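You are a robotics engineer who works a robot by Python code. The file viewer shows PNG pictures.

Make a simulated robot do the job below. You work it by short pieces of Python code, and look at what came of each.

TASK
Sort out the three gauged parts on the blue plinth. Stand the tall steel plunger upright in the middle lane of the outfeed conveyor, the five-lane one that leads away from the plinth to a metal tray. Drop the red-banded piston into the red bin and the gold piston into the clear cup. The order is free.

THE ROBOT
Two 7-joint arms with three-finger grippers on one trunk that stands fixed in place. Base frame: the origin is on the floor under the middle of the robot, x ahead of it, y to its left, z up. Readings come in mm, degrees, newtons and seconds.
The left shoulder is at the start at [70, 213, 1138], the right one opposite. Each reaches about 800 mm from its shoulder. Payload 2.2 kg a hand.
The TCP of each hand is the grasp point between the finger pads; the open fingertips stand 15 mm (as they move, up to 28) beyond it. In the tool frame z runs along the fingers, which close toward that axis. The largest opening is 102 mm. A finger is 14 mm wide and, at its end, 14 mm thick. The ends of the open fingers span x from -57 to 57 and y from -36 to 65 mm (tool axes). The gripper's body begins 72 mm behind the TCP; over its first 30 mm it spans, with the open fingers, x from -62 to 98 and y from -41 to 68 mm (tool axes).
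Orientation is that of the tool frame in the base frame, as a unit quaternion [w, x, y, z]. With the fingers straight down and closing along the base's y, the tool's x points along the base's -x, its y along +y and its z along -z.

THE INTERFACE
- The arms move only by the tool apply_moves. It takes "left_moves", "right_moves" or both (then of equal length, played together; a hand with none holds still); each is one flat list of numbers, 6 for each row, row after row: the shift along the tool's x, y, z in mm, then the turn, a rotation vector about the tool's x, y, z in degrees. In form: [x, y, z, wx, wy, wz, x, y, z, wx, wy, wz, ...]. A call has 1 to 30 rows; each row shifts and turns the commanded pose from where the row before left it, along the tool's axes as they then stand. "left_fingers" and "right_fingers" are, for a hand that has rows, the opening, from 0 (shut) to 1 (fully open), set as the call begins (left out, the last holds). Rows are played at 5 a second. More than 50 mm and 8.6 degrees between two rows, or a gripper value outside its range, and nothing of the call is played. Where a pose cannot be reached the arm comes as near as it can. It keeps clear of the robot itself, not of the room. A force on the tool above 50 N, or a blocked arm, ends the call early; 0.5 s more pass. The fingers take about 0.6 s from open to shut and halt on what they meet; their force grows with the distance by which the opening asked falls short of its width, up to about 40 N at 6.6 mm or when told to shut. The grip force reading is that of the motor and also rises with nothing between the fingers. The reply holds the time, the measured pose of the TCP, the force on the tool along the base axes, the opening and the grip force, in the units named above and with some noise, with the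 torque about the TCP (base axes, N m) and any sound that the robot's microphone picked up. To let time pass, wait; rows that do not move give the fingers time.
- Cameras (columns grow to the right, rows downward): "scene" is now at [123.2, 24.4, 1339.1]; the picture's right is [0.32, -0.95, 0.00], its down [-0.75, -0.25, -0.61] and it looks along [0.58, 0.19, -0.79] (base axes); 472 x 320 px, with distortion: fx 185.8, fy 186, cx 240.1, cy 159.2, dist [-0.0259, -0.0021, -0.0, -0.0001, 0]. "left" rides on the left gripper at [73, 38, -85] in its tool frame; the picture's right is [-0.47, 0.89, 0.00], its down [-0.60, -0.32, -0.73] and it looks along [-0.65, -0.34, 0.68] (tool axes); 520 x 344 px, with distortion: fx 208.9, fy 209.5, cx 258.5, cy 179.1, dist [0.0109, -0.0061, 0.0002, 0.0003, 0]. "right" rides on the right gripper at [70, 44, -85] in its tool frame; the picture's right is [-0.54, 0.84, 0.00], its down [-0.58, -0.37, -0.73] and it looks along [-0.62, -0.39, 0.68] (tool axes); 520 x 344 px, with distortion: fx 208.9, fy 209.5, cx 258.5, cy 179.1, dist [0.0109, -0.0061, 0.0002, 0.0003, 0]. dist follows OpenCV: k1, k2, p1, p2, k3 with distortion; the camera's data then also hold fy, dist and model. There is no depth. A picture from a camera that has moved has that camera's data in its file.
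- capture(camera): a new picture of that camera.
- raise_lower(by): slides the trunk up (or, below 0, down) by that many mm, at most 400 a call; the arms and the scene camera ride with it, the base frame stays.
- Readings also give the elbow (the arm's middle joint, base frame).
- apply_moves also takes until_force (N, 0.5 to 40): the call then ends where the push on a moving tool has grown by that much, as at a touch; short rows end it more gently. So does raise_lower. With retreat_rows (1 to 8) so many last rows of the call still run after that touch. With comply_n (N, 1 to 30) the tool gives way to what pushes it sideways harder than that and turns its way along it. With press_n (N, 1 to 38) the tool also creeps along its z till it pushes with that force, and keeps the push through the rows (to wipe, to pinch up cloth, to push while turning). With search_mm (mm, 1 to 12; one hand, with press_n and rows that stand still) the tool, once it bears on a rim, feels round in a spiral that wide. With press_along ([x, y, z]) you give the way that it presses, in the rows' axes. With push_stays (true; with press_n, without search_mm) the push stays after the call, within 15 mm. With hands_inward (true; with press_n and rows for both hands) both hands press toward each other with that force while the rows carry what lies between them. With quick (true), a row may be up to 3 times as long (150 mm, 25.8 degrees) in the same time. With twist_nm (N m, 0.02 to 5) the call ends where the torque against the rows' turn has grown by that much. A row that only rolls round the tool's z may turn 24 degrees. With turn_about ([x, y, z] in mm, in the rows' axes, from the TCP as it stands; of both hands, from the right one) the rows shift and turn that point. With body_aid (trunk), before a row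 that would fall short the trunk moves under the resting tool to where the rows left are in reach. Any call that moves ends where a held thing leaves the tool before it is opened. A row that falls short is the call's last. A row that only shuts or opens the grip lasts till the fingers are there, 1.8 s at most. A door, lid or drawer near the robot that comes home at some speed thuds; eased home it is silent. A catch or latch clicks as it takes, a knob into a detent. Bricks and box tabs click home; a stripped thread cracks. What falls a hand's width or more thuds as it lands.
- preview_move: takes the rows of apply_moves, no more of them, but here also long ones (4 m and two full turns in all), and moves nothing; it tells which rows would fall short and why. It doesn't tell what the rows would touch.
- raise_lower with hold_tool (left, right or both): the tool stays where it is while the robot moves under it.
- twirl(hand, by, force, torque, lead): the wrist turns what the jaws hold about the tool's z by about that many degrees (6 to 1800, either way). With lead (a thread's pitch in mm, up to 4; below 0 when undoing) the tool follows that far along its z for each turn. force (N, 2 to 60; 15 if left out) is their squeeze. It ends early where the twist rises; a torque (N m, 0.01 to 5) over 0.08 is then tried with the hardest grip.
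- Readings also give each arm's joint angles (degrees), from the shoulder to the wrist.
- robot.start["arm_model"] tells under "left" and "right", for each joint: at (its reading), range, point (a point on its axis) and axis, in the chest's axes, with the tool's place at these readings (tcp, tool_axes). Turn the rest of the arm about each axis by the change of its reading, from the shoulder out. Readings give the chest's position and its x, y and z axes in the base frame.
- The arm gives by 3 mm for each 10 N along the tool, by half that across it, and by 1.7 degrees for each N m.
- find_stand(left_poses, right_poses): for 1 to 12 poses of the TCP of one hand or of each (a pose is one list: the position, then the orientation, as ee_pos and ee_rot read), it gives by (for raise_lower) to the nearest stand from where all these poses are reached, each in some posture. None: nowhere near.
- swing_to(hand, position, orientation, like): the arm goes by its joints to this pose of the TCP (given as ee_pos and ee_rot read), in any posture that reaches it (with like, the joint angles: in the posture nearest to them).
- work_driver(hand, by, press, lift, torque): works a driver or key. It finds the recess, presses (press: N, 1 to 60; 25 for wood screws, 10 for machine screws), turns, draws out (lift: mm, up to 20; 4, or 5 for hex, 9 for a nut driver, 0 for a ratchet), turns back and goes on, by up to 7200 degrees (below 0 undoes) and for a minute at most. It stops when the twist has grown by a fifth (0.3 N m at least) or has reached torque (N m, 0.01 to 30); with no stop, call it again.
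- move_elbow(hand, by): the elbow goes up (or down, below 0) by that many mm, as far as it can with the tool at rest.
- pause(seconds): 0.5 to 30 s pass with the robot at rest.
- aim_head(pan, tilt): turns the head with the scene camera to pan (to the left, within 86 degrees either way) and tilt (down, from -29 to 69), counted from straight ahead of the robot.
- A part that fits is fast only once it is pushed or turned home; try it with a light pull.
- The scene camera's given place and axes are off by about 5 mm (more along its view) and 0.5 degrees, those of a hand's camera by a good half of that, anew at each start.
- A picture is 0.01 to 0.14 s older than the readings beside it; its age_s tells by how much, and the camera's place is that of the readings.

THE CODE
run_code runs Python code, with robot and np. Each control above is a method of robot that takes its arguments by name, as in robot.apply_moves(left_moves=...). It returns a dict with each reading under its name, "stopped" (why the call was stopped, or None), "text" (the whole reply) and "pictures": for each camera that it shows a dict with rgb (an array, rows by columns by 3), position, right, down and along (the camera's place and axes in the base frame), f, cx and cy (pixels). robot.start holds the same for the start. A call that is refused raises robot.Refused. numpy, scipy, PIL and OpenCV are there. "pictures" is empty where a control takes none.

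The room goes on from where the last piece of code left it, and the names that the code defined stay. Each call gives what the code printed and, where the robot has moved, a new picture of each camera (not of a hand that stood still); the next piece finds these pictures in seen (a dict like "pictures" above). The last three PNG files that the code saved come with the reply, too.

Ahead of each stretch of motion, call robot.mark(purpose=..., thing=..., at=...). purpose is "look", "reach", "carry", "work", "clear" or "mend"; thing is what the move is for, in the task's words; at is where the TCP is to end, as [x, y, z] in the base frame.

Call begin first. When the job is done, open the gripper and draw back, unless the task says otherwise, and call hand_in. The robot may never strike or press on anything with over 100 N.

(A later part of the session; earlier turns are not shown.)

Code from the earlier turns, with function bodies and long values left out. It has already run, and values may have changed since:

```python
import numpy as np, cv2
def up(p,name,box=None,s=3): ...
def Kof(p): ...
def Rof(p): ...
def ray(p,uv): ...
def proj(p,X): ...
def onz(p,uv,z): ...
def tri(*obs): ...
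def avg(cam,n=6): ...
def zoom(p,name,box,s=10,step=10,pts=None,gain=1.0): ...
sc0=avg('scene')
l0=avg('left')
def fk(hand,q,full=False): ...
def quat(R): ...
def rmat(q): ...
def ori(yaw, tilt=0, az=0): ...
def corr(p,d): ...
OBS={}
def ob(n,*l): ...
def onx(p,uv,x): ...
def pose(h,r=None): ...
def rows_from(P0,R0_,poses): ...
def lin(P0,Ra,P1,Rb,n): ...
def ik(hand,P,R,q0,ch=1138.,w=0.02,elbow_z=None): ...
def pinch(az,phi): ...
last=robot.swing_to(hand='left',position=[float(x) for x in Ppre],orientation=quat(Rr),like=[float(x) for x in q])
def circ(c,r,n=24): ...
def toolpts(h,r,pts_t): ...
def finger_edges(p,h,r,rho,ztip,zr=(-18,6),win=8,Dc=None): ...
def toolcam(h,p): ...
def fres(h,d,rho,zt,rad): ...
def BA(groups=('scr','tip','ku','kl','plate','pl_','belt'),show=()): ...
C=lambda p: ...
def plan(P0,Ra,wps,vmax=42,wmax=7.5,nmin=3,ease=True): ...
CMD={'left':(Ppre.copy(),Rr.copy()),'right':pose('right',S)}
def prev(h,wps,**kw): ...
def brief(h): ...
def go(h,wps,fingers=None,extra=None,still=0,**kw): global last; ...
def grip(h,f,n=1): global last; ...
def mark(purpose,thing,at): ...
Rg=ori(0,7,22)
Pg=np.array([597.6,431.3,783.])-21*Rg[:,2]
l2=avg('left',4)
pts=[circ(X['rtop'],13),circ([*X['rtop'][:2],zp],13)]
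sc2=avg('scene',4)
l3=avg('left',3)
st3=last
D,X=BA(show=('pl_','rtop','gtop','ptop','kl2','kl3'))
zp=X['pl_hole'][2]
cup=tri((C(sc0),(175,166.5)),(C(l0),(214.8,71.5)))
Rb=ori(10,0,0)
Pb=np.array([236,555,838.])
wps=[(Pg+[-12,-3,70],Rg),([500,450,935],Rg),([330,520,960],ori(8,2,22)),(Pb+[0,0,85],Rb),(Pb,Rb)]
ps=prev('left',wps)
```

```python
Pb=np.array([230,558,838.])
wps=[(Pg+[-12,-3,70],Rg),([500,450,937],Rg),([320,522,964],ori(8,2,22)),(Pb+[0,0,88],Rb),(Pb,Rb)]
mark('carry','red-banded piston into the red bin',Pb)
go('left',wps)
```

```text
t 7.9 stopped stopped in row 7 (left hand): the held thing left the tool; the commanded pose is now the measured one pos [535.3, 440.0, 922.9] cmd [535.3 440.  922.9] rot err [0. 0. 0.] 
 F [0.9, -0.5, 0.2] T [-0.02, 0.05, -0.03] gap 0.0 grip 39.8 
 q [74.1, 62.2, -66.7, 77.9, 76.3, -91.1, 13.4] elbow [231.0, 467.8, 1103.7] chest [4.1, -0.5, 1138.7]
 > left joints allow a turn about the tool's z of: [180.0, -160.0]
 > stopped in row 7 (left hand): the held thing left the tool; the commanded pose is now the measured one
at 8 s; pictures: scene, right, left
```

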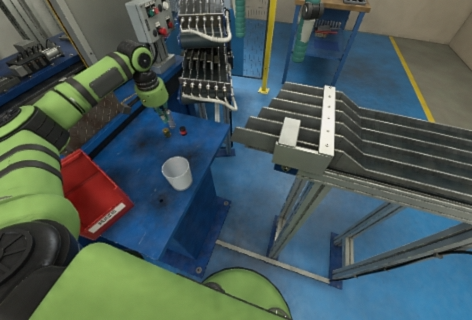

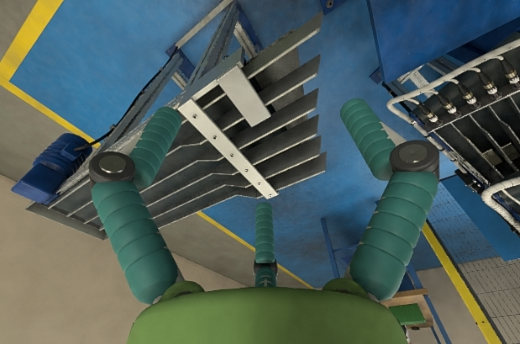

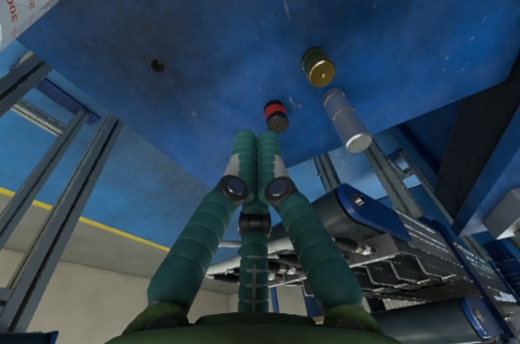

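```python
print(last['text'])
l4=avg('left',5);l4['cam']='left';st4=last
sc4=avg('scene',5);sc4['cam']='scene'
pts=np.vstack([circ(X[n],12.5) for n in('rtop','gtop','ptop')]+[circ([*X[n][:2],zp],12.5) for n in('rtop','gtop','ptop')])
zoom(l4,'a.png',(220,35,390,185),8,gain=1.3,pts=proj(C(l4),pts))
zoom(sc4,'b.png',(145,100,205,150),14,gain=1.3,pts=proj(C(sc4),pts[::2]))
# finger overlay on the closed-grip picture
P,R=pose('left',st3); fp=[]
for a in [90,-30,210]:
    rho=22.9/2+8
    for z in [28-7]: fp.append(circ([rho*np.cos(np.radians(a)),rho*np.sin(np.radians(a)),z],7,16))
    fp.append([[rho*np.cos(np.radians(a)),rho*np.sin(np.radians(a)),28]])
q=corr(toolcam('left',l3),D['left'])
zoom(l3,'c.png',(200,100,320,240),8,gain=1.3,pts=proj(q,np.vstack(fp)))
```

```text
time_s: 7.9
left_ee_pos: [535.3, 440.0, 922.9]
left_ee_rot: [0.06, 0.0, 0.998, 0.027]
left_wrist_force: [0.9, -0.5, 0.2]
left_torque: [-0.02, 0.05, -0.03]
left_finger_gap: 0.0
left_gripper_force: 39.8
left_joint angles: [74.1, 62.2, -66.7, 77.9, 76.3, -91.1, 13.4]
left_elbow: [231.0, 467.8, 1103.7]
right_ee_pos: [412.7, 57.7, 1254.4]
right_ee_rot: [-0.001, 0.001, 1.0, 0.001]
right_wrist_force: [0.7, -0.6, -0.2]
right_torque: [0.04, 0.06, 0.01]
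right_finger_gap: 99.4
right_gripper_force: 0.1
right_joint angles: [131.2, -5.0, -83.5, 52.1, -56.4, 115.0, -112.7]
right_elbow: [292.0, -157.4, 1338.1]
left joints allow a turn about the tool's z of: [180.0, -160.0]
trunk travel left (down, up): [-676.0, 264.0]
chest position: [4.1, -0.5, 1138.7]
chest axes: [[1.0, 0.0002, -0.0032], [-0.0002, 1.0, 0.0008], [0.0032, -0.0008, 1.0]]
head pan, tilt: [18.4, 52.1]
stopped in row 7 (left hand): the held thing left the tool; the commanded pose is now the measured one
at 8 s; pictures: a.png, b.png, c.png
```

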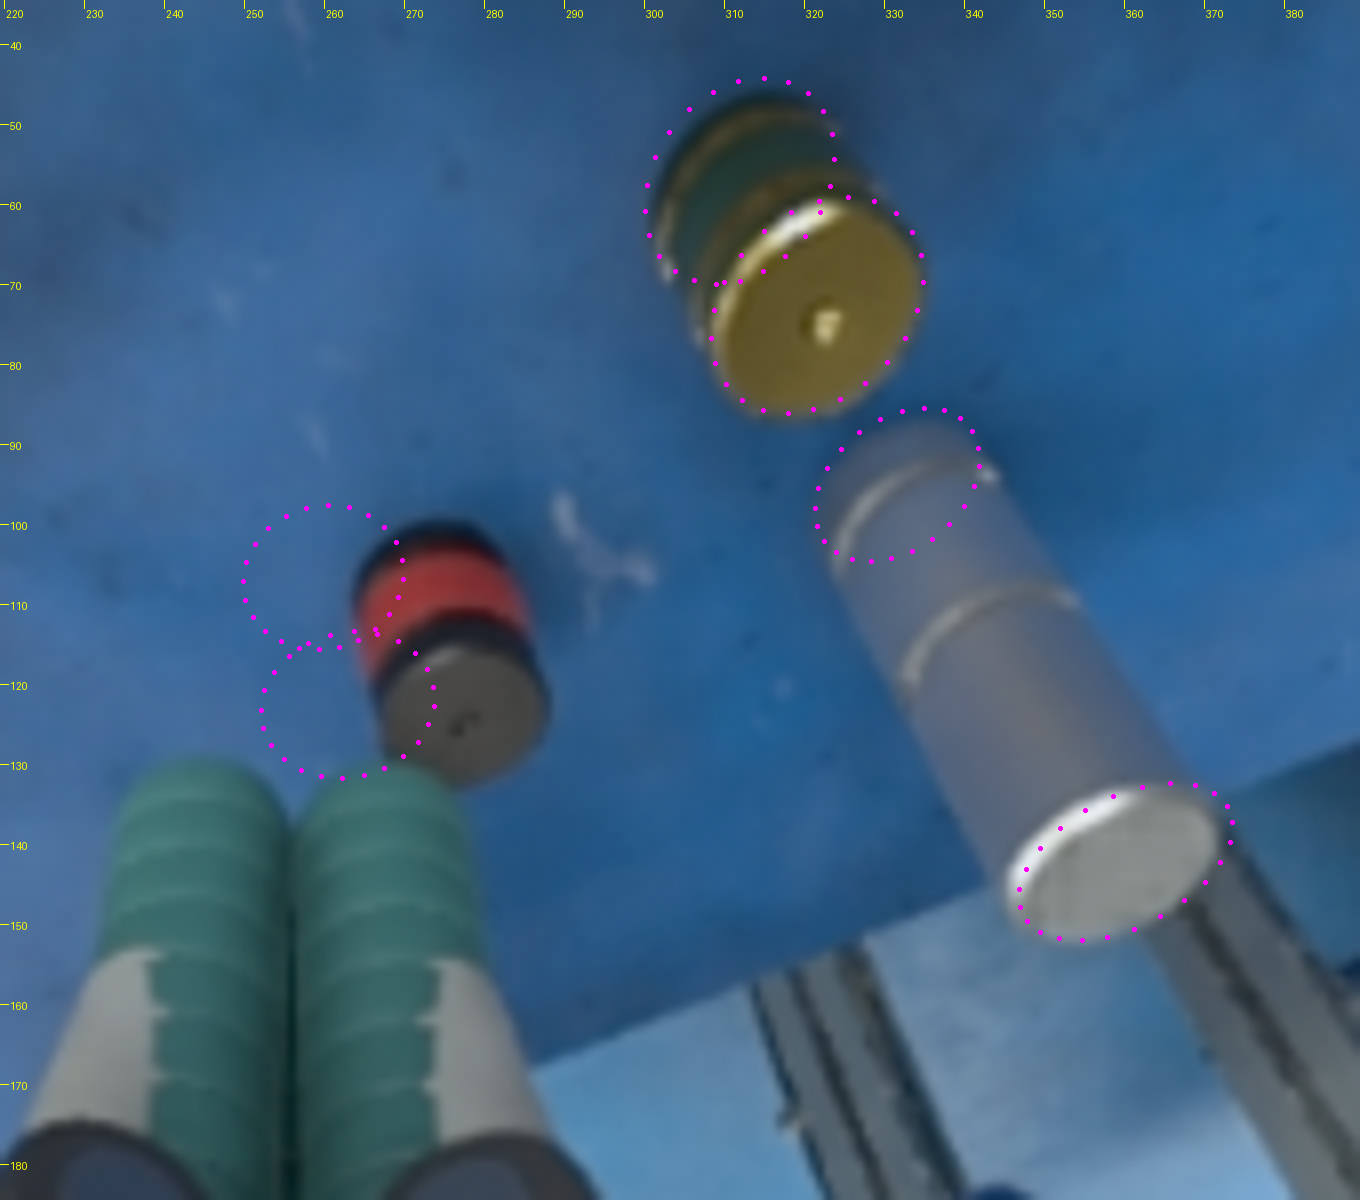

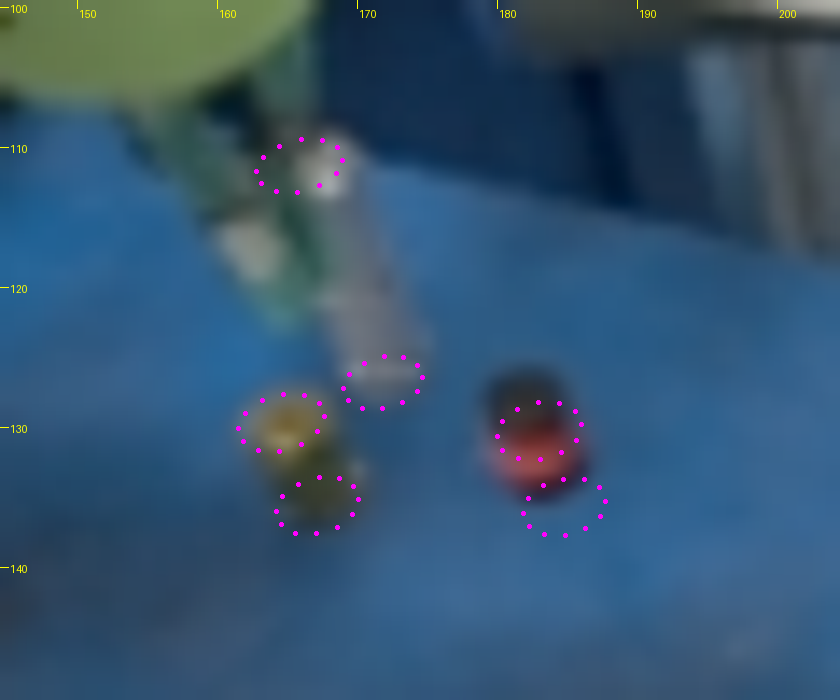

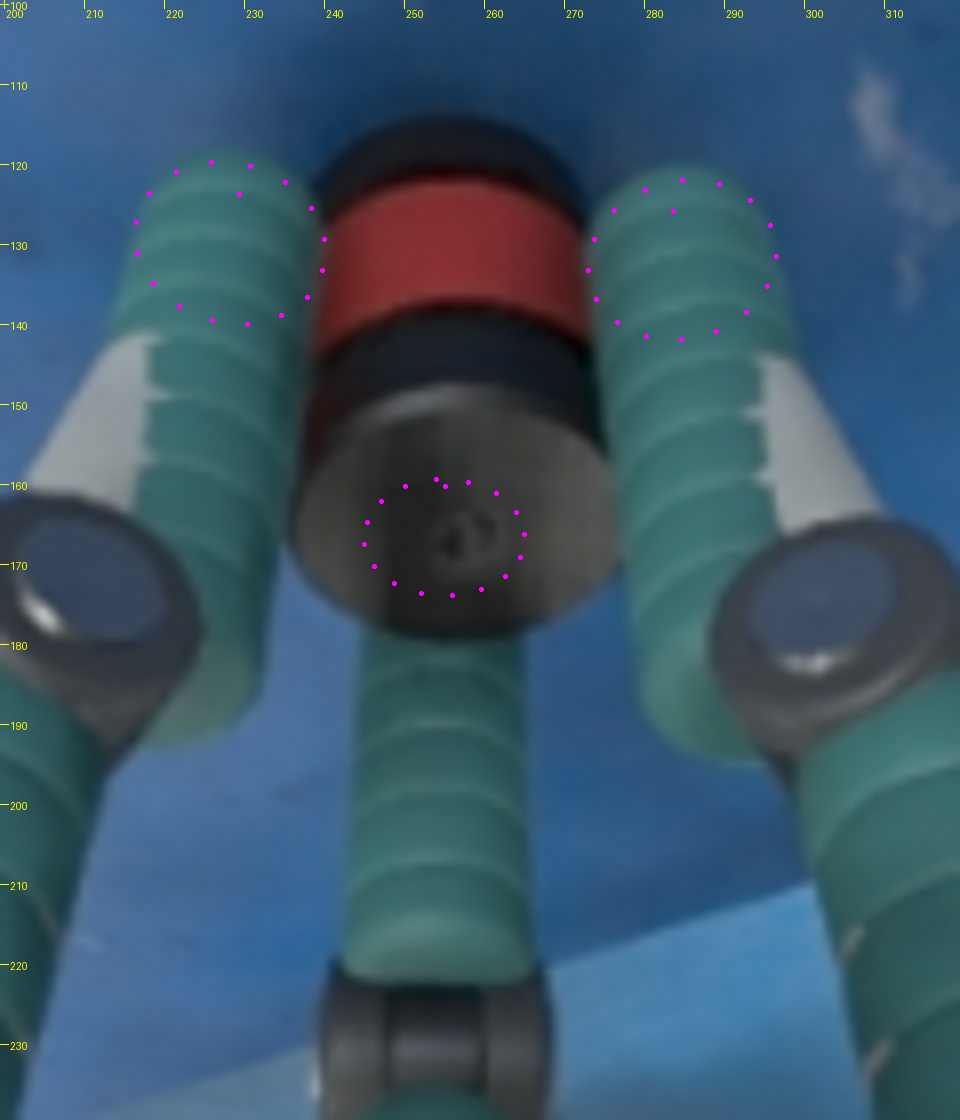

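```python
ob('gtop',(l4,(322.2,74.2)));ob('ptop',(l4,(360.2,143.8)));ob('pl_scr',(l4,(290,98.8)));ob('pl_scr2',(l4,(300,106.2)))
ob('pl_h2',(l0,(251.6,92.3)),(l4,(157.5,65.5)),(l2,(14,45)))
ob('r2top',(l4,(277.6,124.2)),(sc4,(182.2,128.2)))
OBS.pop('pl_h2')
D,X=BA(show=('pl_','rtop','r2top','gtop','ptop'))
zp=X['pl_hole'][2]
r2=onz(C(l4),(277.6,124.2),X['rtop'][2]);print(r2,r2-X['rtop'])
pts=np.vstack([circ(X[n],12.5) for n in('gtop','ptop')]+[circ([*X[n][:2],zp],12.5) for n in('gtop','ptop')]+[circ(r2,12.5),circ([*r2[:2],zp],12.5)])
zoom(l4,'a.png',(220,35,390,185),8,gain=1.3,pts=proj(C(l4),pts))
Rg=ori(6,7,23); Pg=np.array([*r2[:2],zp+12.])-21*Rg[:,2]
wps=[(Pg-Rg[:,2]*60,Rg),(Pg,Rg)]
ps=prev('left',wps,vmax=28); print(np.array([p for p,_ in ps]).round(0))
print(ik('left',Pg,Rg,last['left_joint angles'],ch=1138))
```

```text
scene [ 1.35 -6.14  2.   -0.23  0.07 -0.06]
left [ 1.32  0.81  1.04  0.2   0.32 -0.14]
right [-2.62  2.74 -8.83  0.15  0.57  0.64]
ptop [629.2 514.  854.2] [1.2 0.6 1.3] [[-0.4, 0.1], [0.2, 0.0], [0.1, -0.2], [-0.2, 0.2], [0.2, -0.1]]
gtop [574.5 504.3 802.6] [1.2 0.7 1.9] [[0.1, -0.3], [0.3, 0.5], [-0.9, 0.4], [0.1, -0.3], [0.0, 0.1]]
rtop [597.6 430.7 800. ] [1.2 0.6 1.7] [[-0.0, -0.3], [0.1, 0.5], [0.0, -0.1], [-0.0, -0.0]]
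pl_corner [726.7 273.2 767.9] [1.7 1.3 1.7] [[0.3, 0.5], [-0.0, -0.0], [0.8, 0.2], [-0.1, -0.0]]
pl_hole [301.  360.  767.8] [1.1 1.1 1.7] [[-0.0, -0.1], [-0.0, -0.0]]
pl_spot [498.2 579.1 767.9] [1.4 1.1 1.7] [[0.0, 0.2], [0.1, 0.0]]
pl_scr [604.9 467.2 767.9] [1.1 0.6 1.7] [[-0.1, -0.2], [0.2, 0.2], [-0.0, 0.0], [-0.2, -0.2]]
pl_scr2 [620.9 474.4 767.8] [1.2 0.6 1.7] [[-0.0, 0.0], [0.0, 0.1], [0.2, 0.0], [-0.5, -0.2]]
pl_scr3 [560.4 353.1 767.8] [0.9 0.9 1.6] [[-0.1, -0.6], [-0.1, -0.1], [0.1, 0.2]]
r2top [610.8 443.8 795. ] [2.5 0.8 3.3] [[0.0, 0.0], [-0.0, 0.1]]
[606.78957844 444.554113   800.00656307] [ 9.1419206  13.84964991  0.        ]
8 rows: every row is in reach
[[541. 440. 920.]
 [558. 440. 910.]
 [578. 440. 893.]
 [593. 441. 872.]
 [600. 441. 847.]
 [604. 442. 821.]
 [604. 443. 806.]
 [604. 444. 801.]]
(array([ 69.64152047,  39.37874584, -69.63138777,  36.4699738 ,  72.72499191, -75.01373555,   1.86259186]), np.float64(0.028921509147011856), array([ 309.19585091,  383.60556681, 1060.36050838]), array([ 580.45176826,  433.37249379, 1012.5926823 ]))
at 8 s; pictures: scene, a.png
```

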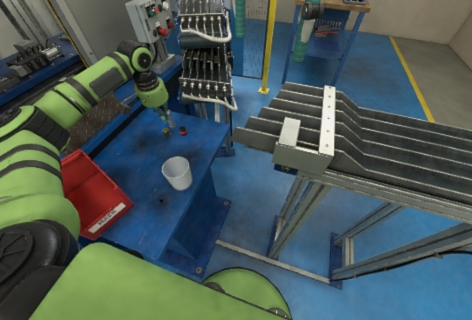

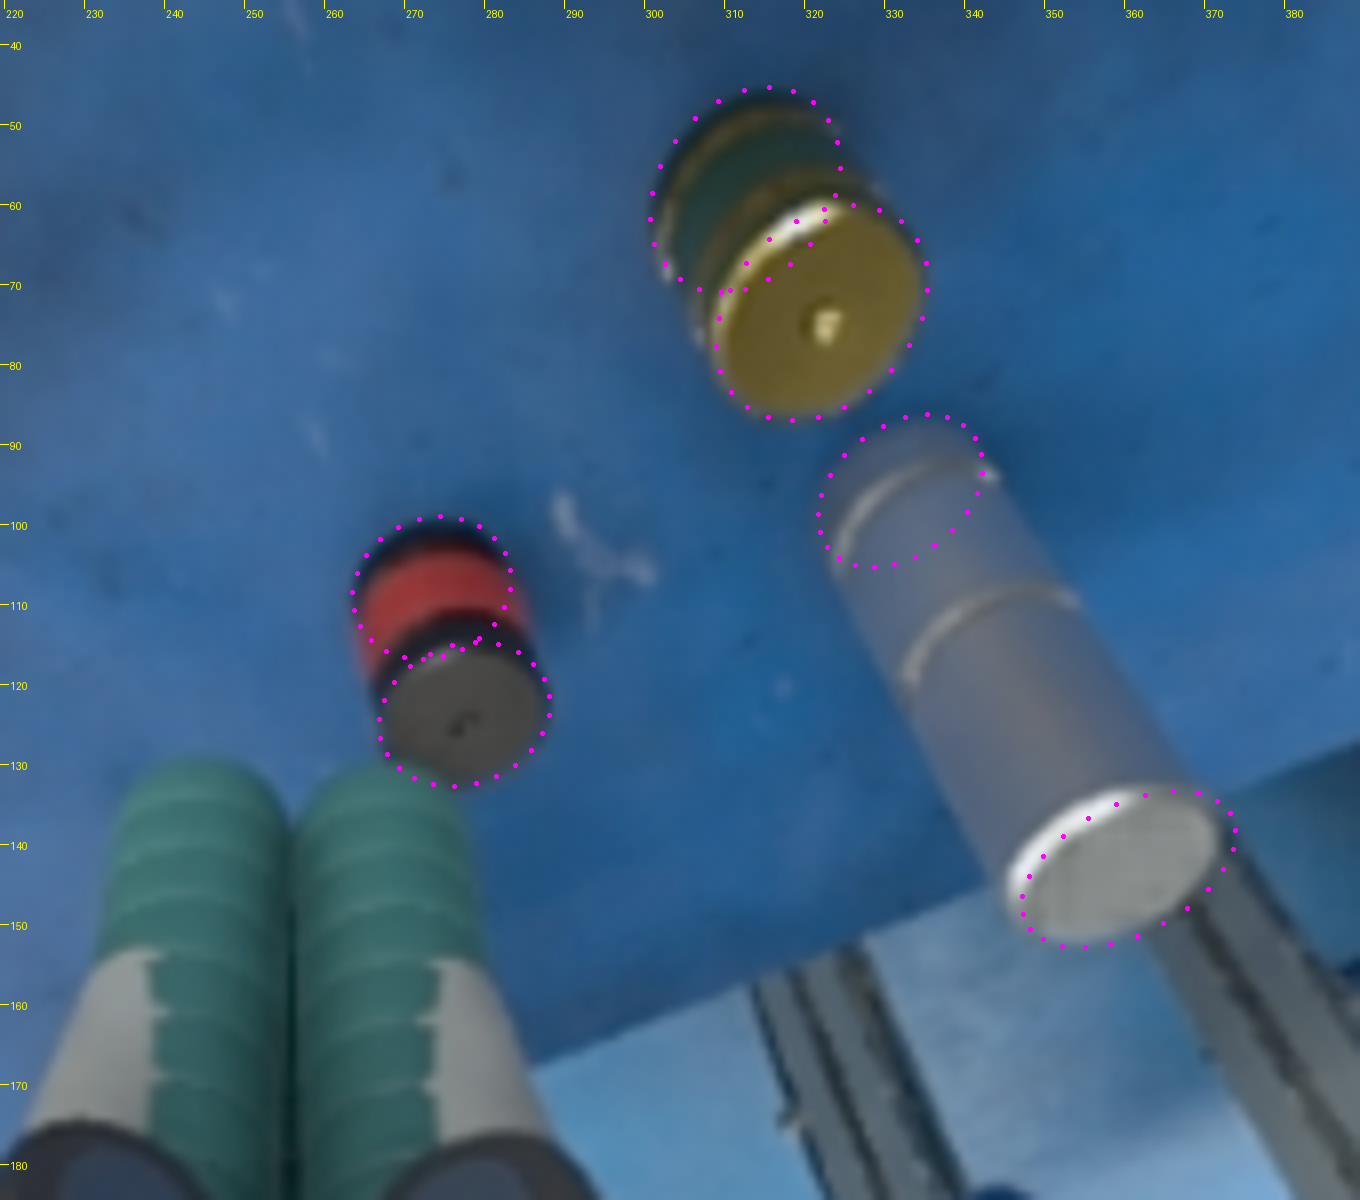

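```python
Pg=np.array([*r2[:2],zp+10.5])-21*Rg[:,2]
wps=[(Pg-Rg[:,2]*60,Rg),(Pg,Rg)]
mark('mend','red-banded piston, gripped anew after it slipped',Pg)
go('left',wps,fingers=0.48,vmax=28)
l5=avg('left',4);l5['cam']='left';st5=last
pts=[circ(r2,12.5),circ([*r2[:2],zp],12.5)]
zoom(l5,'a.png',(150,70,400,300),5,gain=1.3,pts=proj(C(l5),np.vstack(pts)))
```

```text
t 10.0 stopped None pos [602.0, 444.0, 800.3] cmd [604.4 443.6 799.2] rot err [ 0.13 -0.07  0.36] 
 F [-0.5, -0.3, 0.5] T [0.0, 0.01, -0.01] gap 46.9 grip 0.1 
 q [68.6, 39.3, -67.1, 36.7, 70.9, -75.4, 1.5] elbow [308.6, 383.9, 1061.3] chest [0.2, -0.2, 1138.5]
 > left joints allow a turn about the tool's z of: [170.0, -170.0]
at 10 s; pictures: scene, right, left, a.png
```

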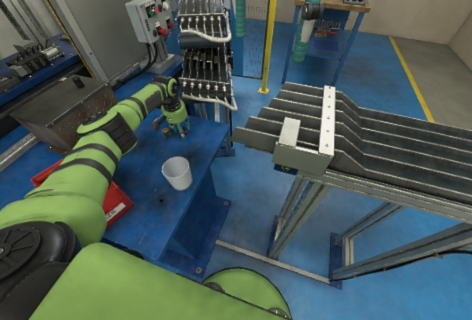

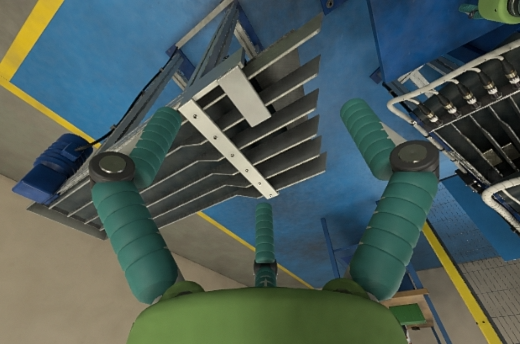

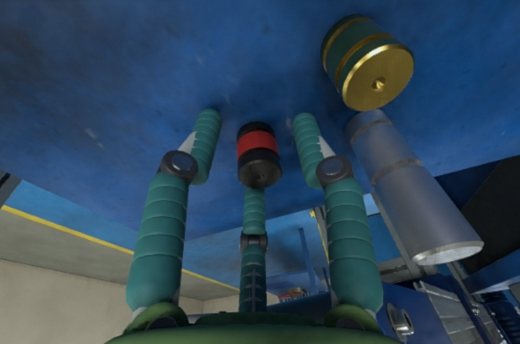

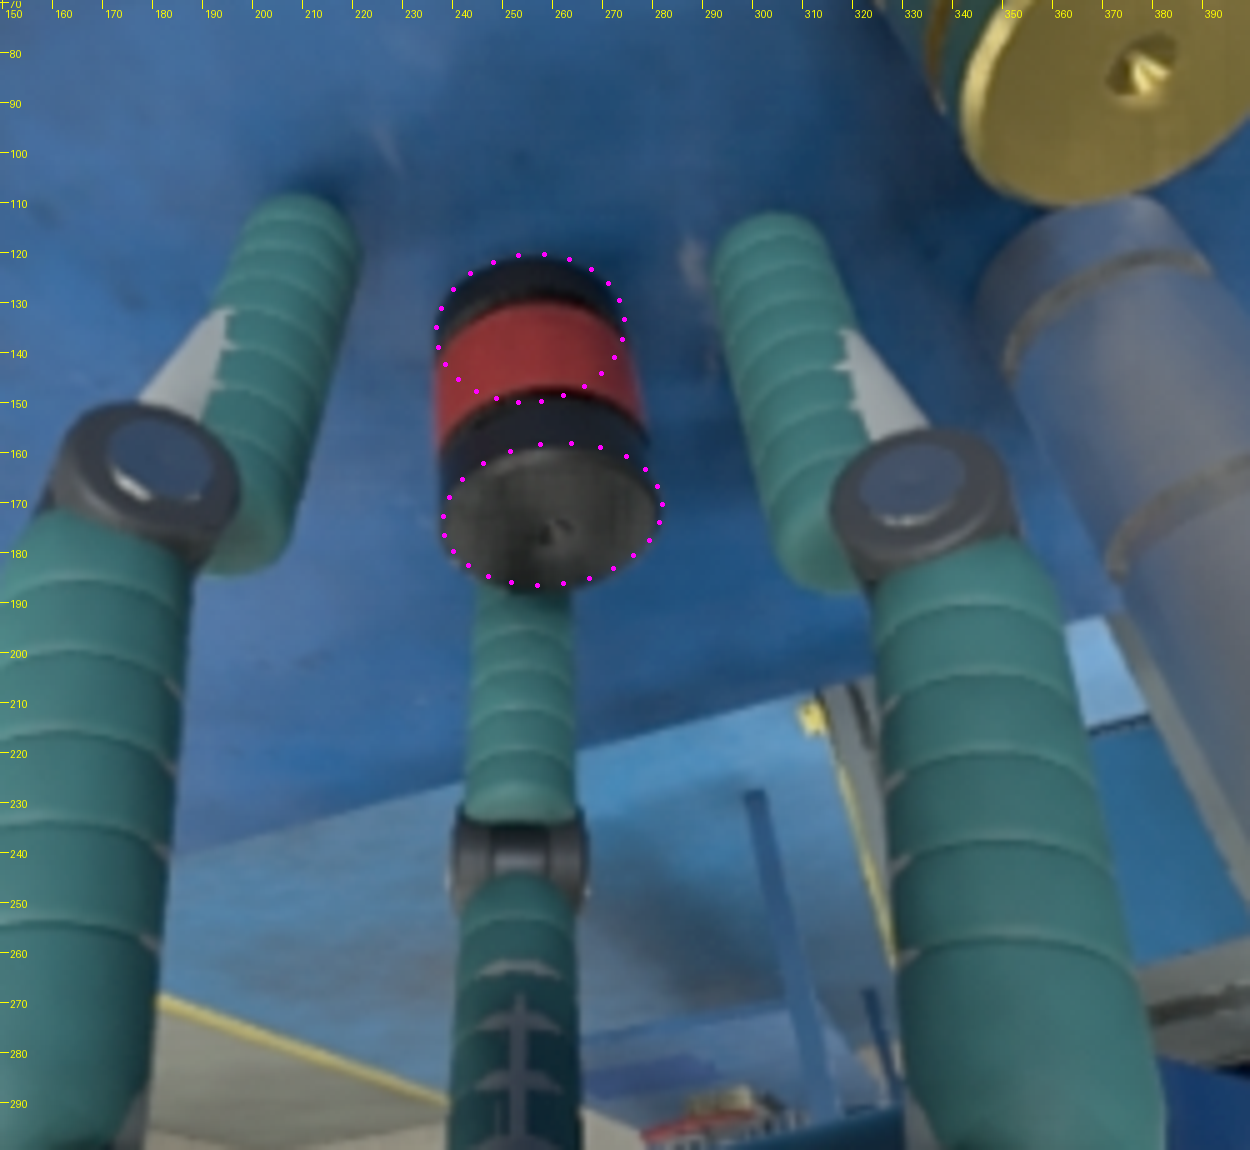

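```python
def nudge(h,d): return (CMD[h][0]+np.array(d,float),CMD[h][1])
go('left',[nudge('left',[2,0,0])],fingers=0.21,nmin=1,ease=False,still=3)
l6=avg('left',2);l6['cam']='left'
mark('carry','red-banded piston into the red bin',[230,558,838])
go('left',[nudge('left',[-3,-1,25])],vmax=12)
l7=avg('left',2);l7['cam']='left'
zoom(l6,'a.png',(200,100,320,240),7,gain=1.3);zoom(l7,'b.png',(200,100,320,240),7,gain=1.3)
```

```text
t 11.0 stopped None pos [604.1, 442.9, 798.7] cmd [606.4 443.6 799.2] rot err [ 0.13 -0.07  0.36] 
 F [0.5, 0.5, 0.2] T [0.02, -0.02, 0.0] gap 22.6 grip 22.7 
 q [69.0, 38.5, -67.1, 35.1, 70.9, -75.2, 0.6] elbow [310.8, 378.4, 1057.8] chest [0.3, -0.1, 1138.5]
 > left joints allow a turn about the tool's z of: [170.0, -170.0]
t 12.2 stopped None pos [601.0, 441.9, 822.7] cmd [603.4 442.6 824.2] rot err [ 0.24 -0.07  0.36] 
 F [0.3, -1.0, -0.2] T [0.0, -0.03, 0.0] gap 22.6 grip 22.3 
 q [71.3, 42.5, -70.2, 42.6, 73.2, -77.8, 4.5] elbow [301.8, 395.6, 1068.7] chest [0.3, -0.5, 1138.1]
 > left joints allow a turn about the tool's z of: [170.0, -170.0]
at 12 s; pictures: scene, left, a.png, b.png
```

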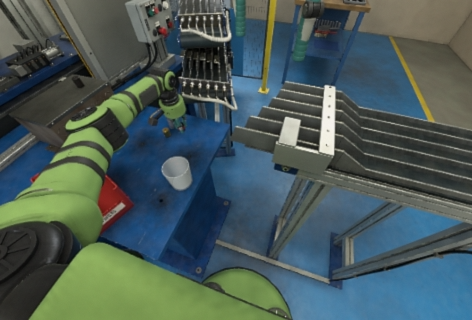

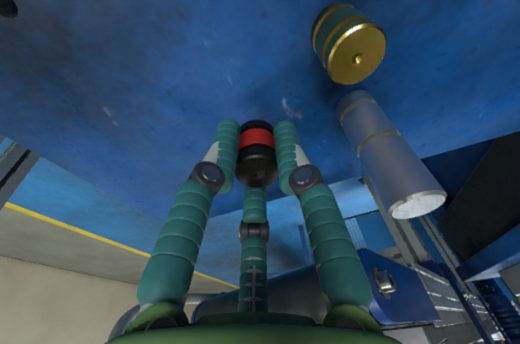

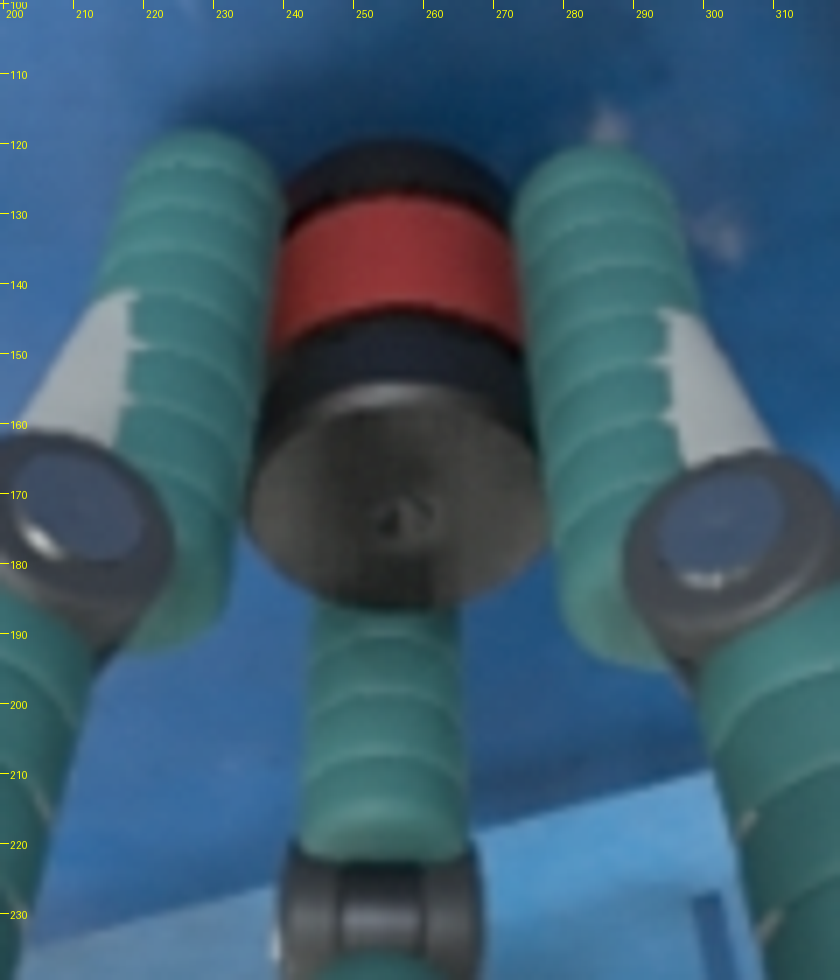

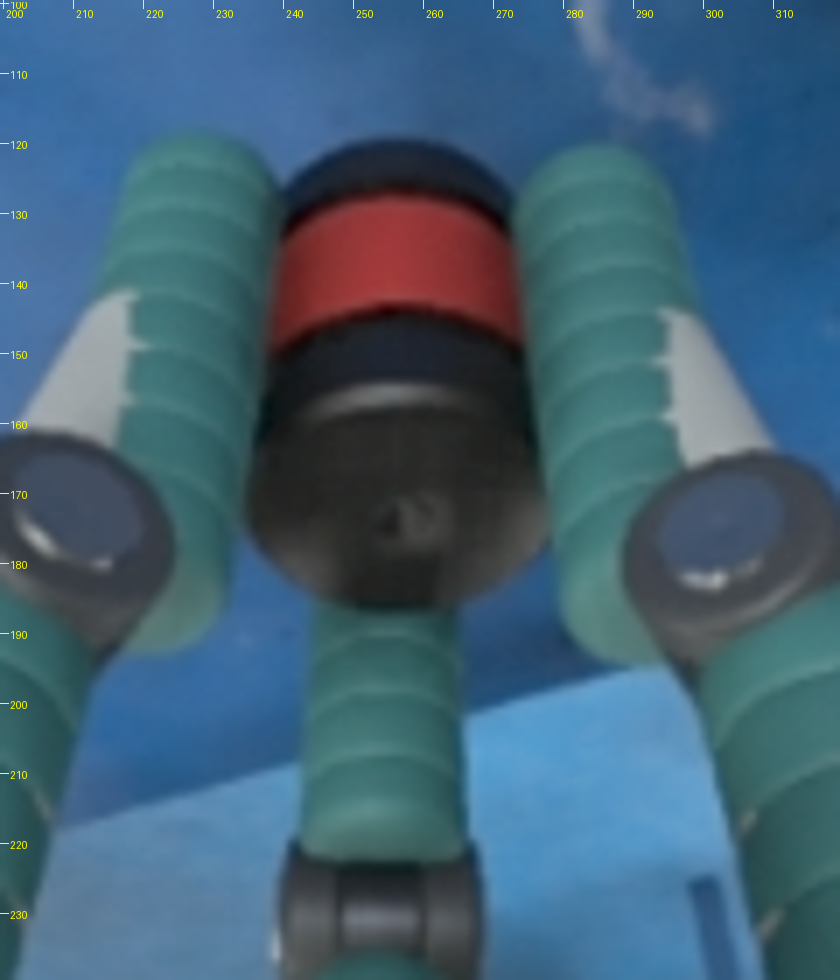

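```python
CMD['left']=(CMD['left'][0]+[-2.3,-0.6,-1.0],CMD['left'][1])
Pb=np.array([230,558,834.])
wps=[([586,438,880],Rg),([500,450,937],Rg),([320,522,962],ori(8,2,22)),(Pb+[0,0,90],Rb),(Pb,Rb)]
mark('carry','red-banded piston into the red bin',Pb)
go('left',wps,vmax=38)
```

```text
t 15.9 stopped None pos [230.1, 559.4, 833.8] cmd [230. 558. 834.] rot err [ 0.25 -0.21  0.13] 
 F [0.7, 0.2, -1.4] T [-0.01, 0.0, -0.03] gap 22.6 grip 22.5 
 q [64.5, 113.1, -92.0, 107.0, 92.5, -62.5, 2.9] elbow [-13.6, 506.5, 1172.7] chest [-0.5, 0.7, 1134.9]
 > left joints allow a turn about the tool's z of: [170.0, -170.0]
at 16 s; pictures: scene, left
```

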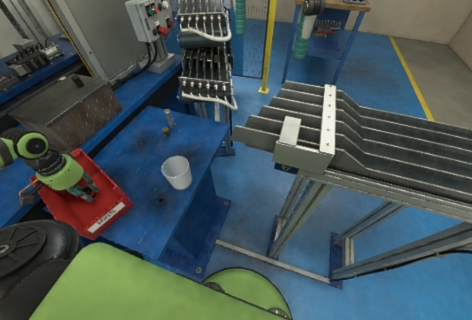

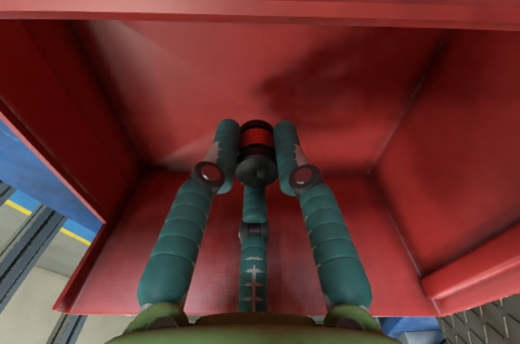

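```python
mark('clear','red-banded piston',Pb)
grip('left',0.48)
l8=avg('left',2);l8['cam']='left'
up(l8,'a.png',s=2)
ob('gtop',(l5,(378,82.5)))
D,X=BA(show=('gtop','ptop','pl_hole'))
zp=X['pl_hole'][2]
Rg=ori(-14,8,22); Pg=np.array([*X['gtop'][:2],zp+11.])-21*Rg[:,2]
wps=[(Pb+[0,0,80],Rb),([320,545,952],ori(4,2,22)),([500,502,915],ori(-12,7,22)),(Pg-Rg[:,2]*55,Rg),(Pg,Rg)]
ps=prev('left',wps,vmax=40); print(np.array([p for p,_ in ps]).round(0))
```

```text
t 16.6 stopped None pos [230.6, 558.4, 834.1] cmd [230. 558. 834.] rot err [ 0.25 -0.21  0.13] 
 F [0.8, 0.6, -0.7] T [0.03, -0.03, 0.01] gap 46.7 grip 0.0 
 q [68.4, 112.8, -95.0, 106.9, 91.2, -63.5, 3.2] elbow [-13.0, 497.5, 1170.3] chest [-0.3, 0.4, 1138.4]
 > left joints allow a turn about the tool's z of: [170.0, -170.0]
scene [ 1.35 -6.13  2.   -0.23  0.07 -0.06]
left [ 1.31  0.81  1.02  0.2   0.32 -0.14]
right [-2.63  2.74 -8.84  0.15  0.58  0.65]
ptop [629.2 514.  854.3] [1.1 0.6 1.3] [[-0.4, 0.1], [0.2, 0.0], [0.1, -0.2], [-0.2, 0.2], [0.2, -0.1]]
gtop [574.4 504.3 802.6] [1.2 0.7 1.8] [[0.1, -0.3], [0.3, 0.5], [-0.8, 0.4], [0.2, -0.3], [0.0, 0.1], [-0.0, -0.0]]
pl_hole [301.  360.  767.9] [1.1 1.1 1.7] [[-0.0, -0.1], [-0.0, -0.0]]
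16 rows: every row is in reach
[[230. 558. 843.]
 [230. 558. 872.]
 [230. 558. 909.]
 [253. 555. 935.]
 [288. 550. 948.]
 [325. 544. 952.]
 [362. 535. 950.]
 [397. 525. 944.]
 [433. 515. 937.]
 [468. 506. 927.]
 [503. 502. 914.]
 [535. 501. 894.]
 [560. 500. 866.]
 [570. 501. 830.]
 [572. 503. 807.]
 [572. 503. 800.]]
at 17 s; pictures: scene, left, a.png
```

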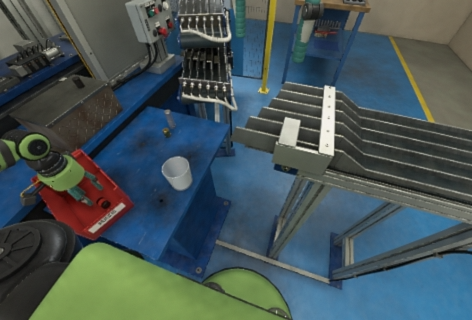

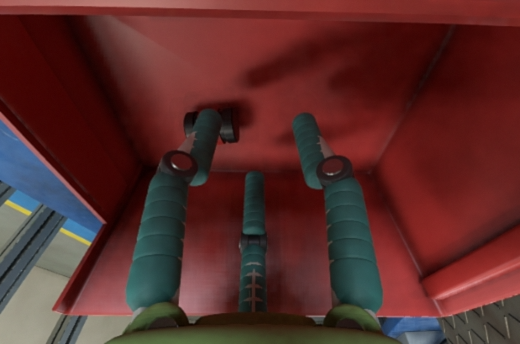

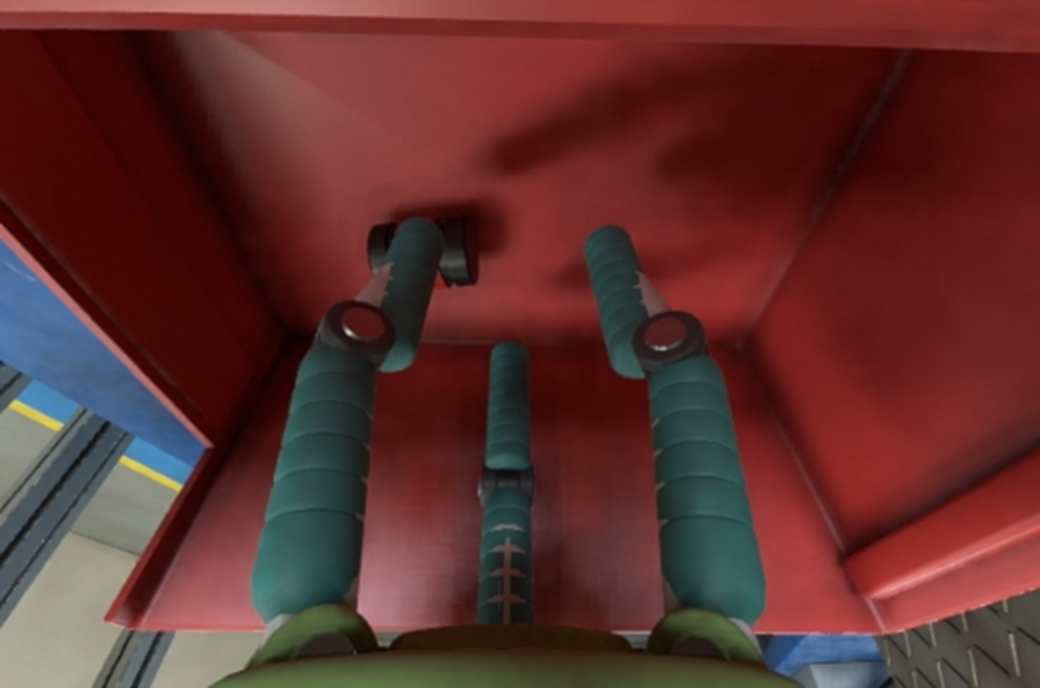

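```python
wps=[(Pb+[0,0,86],Rb),([320,545,958],ori(4,2,22)),([500,502,917],ori(-12,7,22)),(Pg-Rg[:,2]*55,Rg),(Pg,Rg)]
mark('reach','gold piston',Pg)
go('left',wps,vmax=40)
l9=avg('left',4);l9['cam']='left';st9=last
pts=[circ(X[n],12.5) for n in('gtop','ptop')]+[circ([*X[n][:2],zp],12.5) for n in('gtop','ptop')]
zoom(l9,'a.png',(150,70,460,330),5,gain=1.3,pts=proj(C(l9),np.vstack(pts)))
```

```text
t 20.5 stopped None pos [572.1, 502.5, 800.5] cmd [571.7 503.2 799.7] rot err [ 0.42 -0.29  0.13] 
 F [-0.6, 0.4, -0.8] T [0.03, 0.01, 0.04] gap 46.7 grip 0.0 
 q [66.6, 47.8, -67.1, 40.0, 74.8, -73.4, -23.7] elbow [279.9, 420.7, 1062.0] chest [-0.2, 0.4, 1138.1]
 > left joints allow a turn about the tool's z of: [150.0, -190.0]
at 21 s; pictures: scene, left, a.png
```

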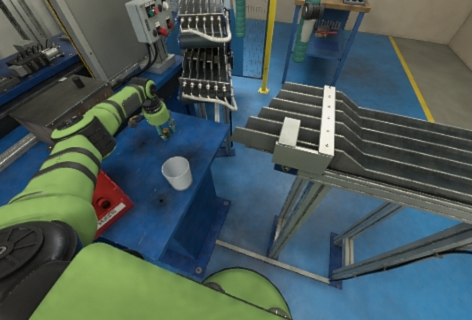

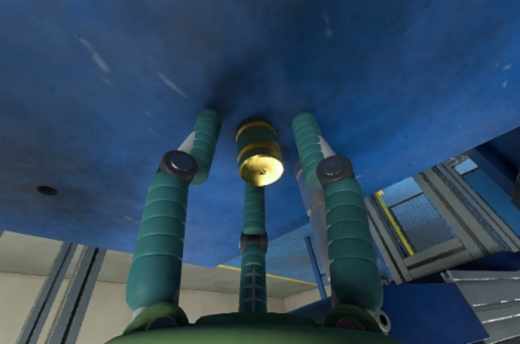

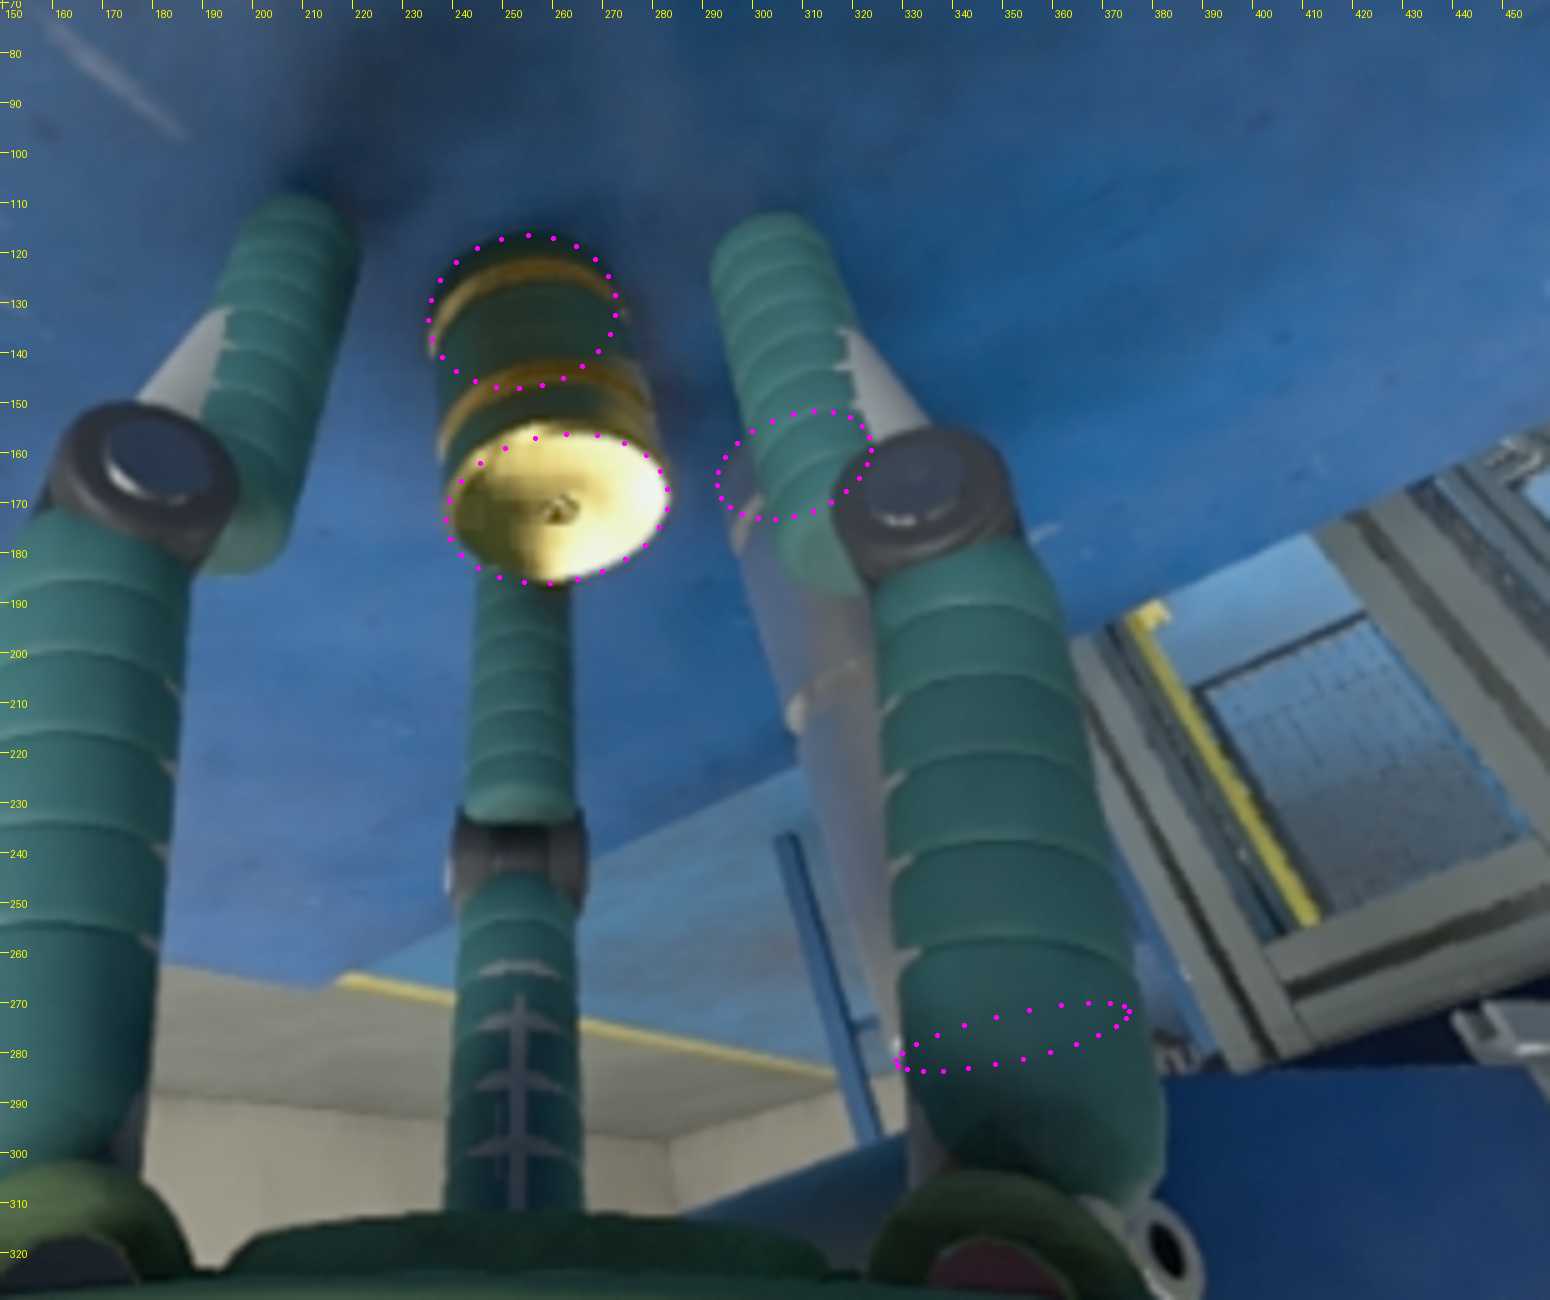

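```python
grip('left',0.21)
q=corr(toolcam('left',l3),D['left'])
def infinger(uv,a,off):
    o,d=ray(q,uv); er=np.array([np.cos(np.radians(a)),np.sin(np.radians(a)),0]); n=np.array([-er[1],er[0],0])
    if n@o<0: n=-n
    p=o+d*(off-n@o)/(n@d); return round(p@er,1),round(p[2],1)
print('closed: cap',infinger((209.5,171),-30,9),infinger((302,174),90,9))
print('closed: knuckle outer',infinger((189.5,177),-30,5),infinger((322,180),90,5))
print('closed: gusset',infinger((213,143),-30,3),infinger((202.5,160),-30,3),infinger((298,145),90,3),infinger((309,163),90,3))
print('47: cap',infinger((181.5,163),-30,9),infinger((332,165),90,9))
print('open: cap',infinger((81,154),-30,9),infinger((428,164),90,9))
Rc=ori(-14,0,22); Pc=np.array([388.6,330.6,852.])
wps=[(Pg-Rg[:,2]*40,Rg),([520,455,905],ori(-14,6,22)),([420,360,922],ori(-14,1,22)),(Pc+[0,0,52],Rc)]
ps=prev('left',wps+[(Pc,Rc)],vmax=36); print(np.array([p for p,_ in ps]).round(0))
```

```text
t 21.6 stopped None pos [570.6, 504.4, 800.5] cmd [571.7 503.2 799.7] rot err [ 0.28 -0.38  0.02] 
 F [0.3, 0.8, 2.6] T [-0.01, 0.01, 0.0] gap 22.9 grip 19.4 
 q [66.6, 47.8, -67.0, 39.8, 74.8, -73.4, -23.9] elbow [279.9, 420.7, 1062.0] chest [-0.5, 0.2, 1138.2]
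 > left joints allow a turn about the tool's z of: [150.0, -190.0]
closed: cap (np.float64(27.4), np.float64(-25.4)) (np.float64(26.4), np.float64(-25.0))
closed: knuckle outer (np.float64(33.5), np.float64(-28.6)) (np.float64(33.0), np.float64(-27.9))
closed: gusset (np.float64(27.2), np.float64(-0.2)) (np.float64(30.0), np.float64(-14.6)) (np.float64(26.2), np.float64(1.3)) (np.float64(29.4), np.float64(-14.0))
47: cap (np.float64(38.3), np.float64(-27.0)) (np.float64(38.5), np.float64(-25.6))
open: cap (np.float64(64.5), np.float64(-38.6)) (np.float64(64.5), np.float64(-38.1))
13 rows: every row is in reach
[[571. 503. 808.]
 [568. 502. 834.]
 [556. 492. 865.]
 [539. 475. 890.]
 [518. 453. 906.]
 [493. 429. 913.]
 [468. 406. 918.]
 [443. 382. 921.]
 [418. 358. 922.]
 [394. 335. 912.]
 [389. 331. 880.]
 [389. 331. 859.]
 [389. 331. 852.]]
at 22 s; pictures: scene, left
```

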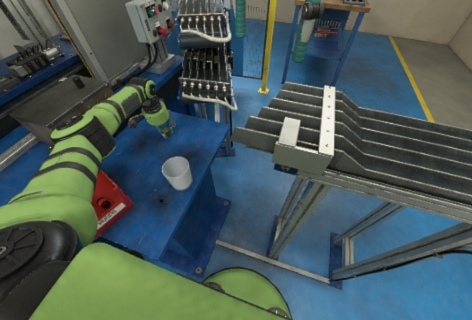

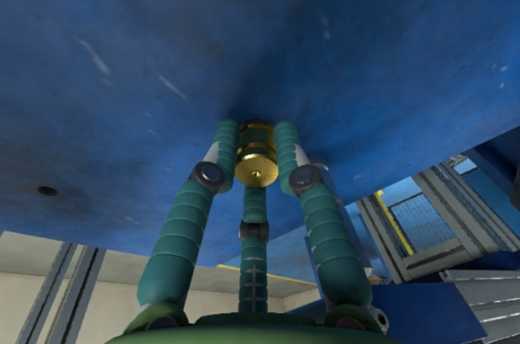

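```python
Pc=np.array([388.6,330.6,848.])
wps=[(Pg-Rg[:,2]*40,Rg),([520,455,903],ori(-14,6,22)),([425,364,920],ori(-14,1,22)),(Pc+[0,0,54],Rc)]
mark('carry','gold piston into the clear cup',Pc)
go('left',wps,vmax=32)
l10=avg('left',4);l10['cam']='left';st10=last
cupc=np.array([388.6,330.6,857.4])
zoom(l10,'a.png',(140,20,380,230),5,gain=1.1,pts=proj(C(l10),np.vstack([circ(cupc,40,36),circ([*cupc[:2],zp+2],33)])))
```

```text
t 24.8 stopped None pos [387.3, 330.7, 903.1] cmd [388.6 330.6 902. ] rot err [-0.01 -0.11  0.01] 
 F [-0.8, 0.7, 0.0] T [0.01, -0.03, -0.01] gap 22.9 grip 19.2 
 q [65.3, 76.1, -66.7, 120.4, 84.6, -92.1, 29.0] elbow [161.2, 501.9, 1107.8] chest [-0.1, 0.5, 1138.6]
 > left joints allow a turn about the tool's z of: [200.0, -140.0]
at 25 s; pictures: scene, left, a.png
```

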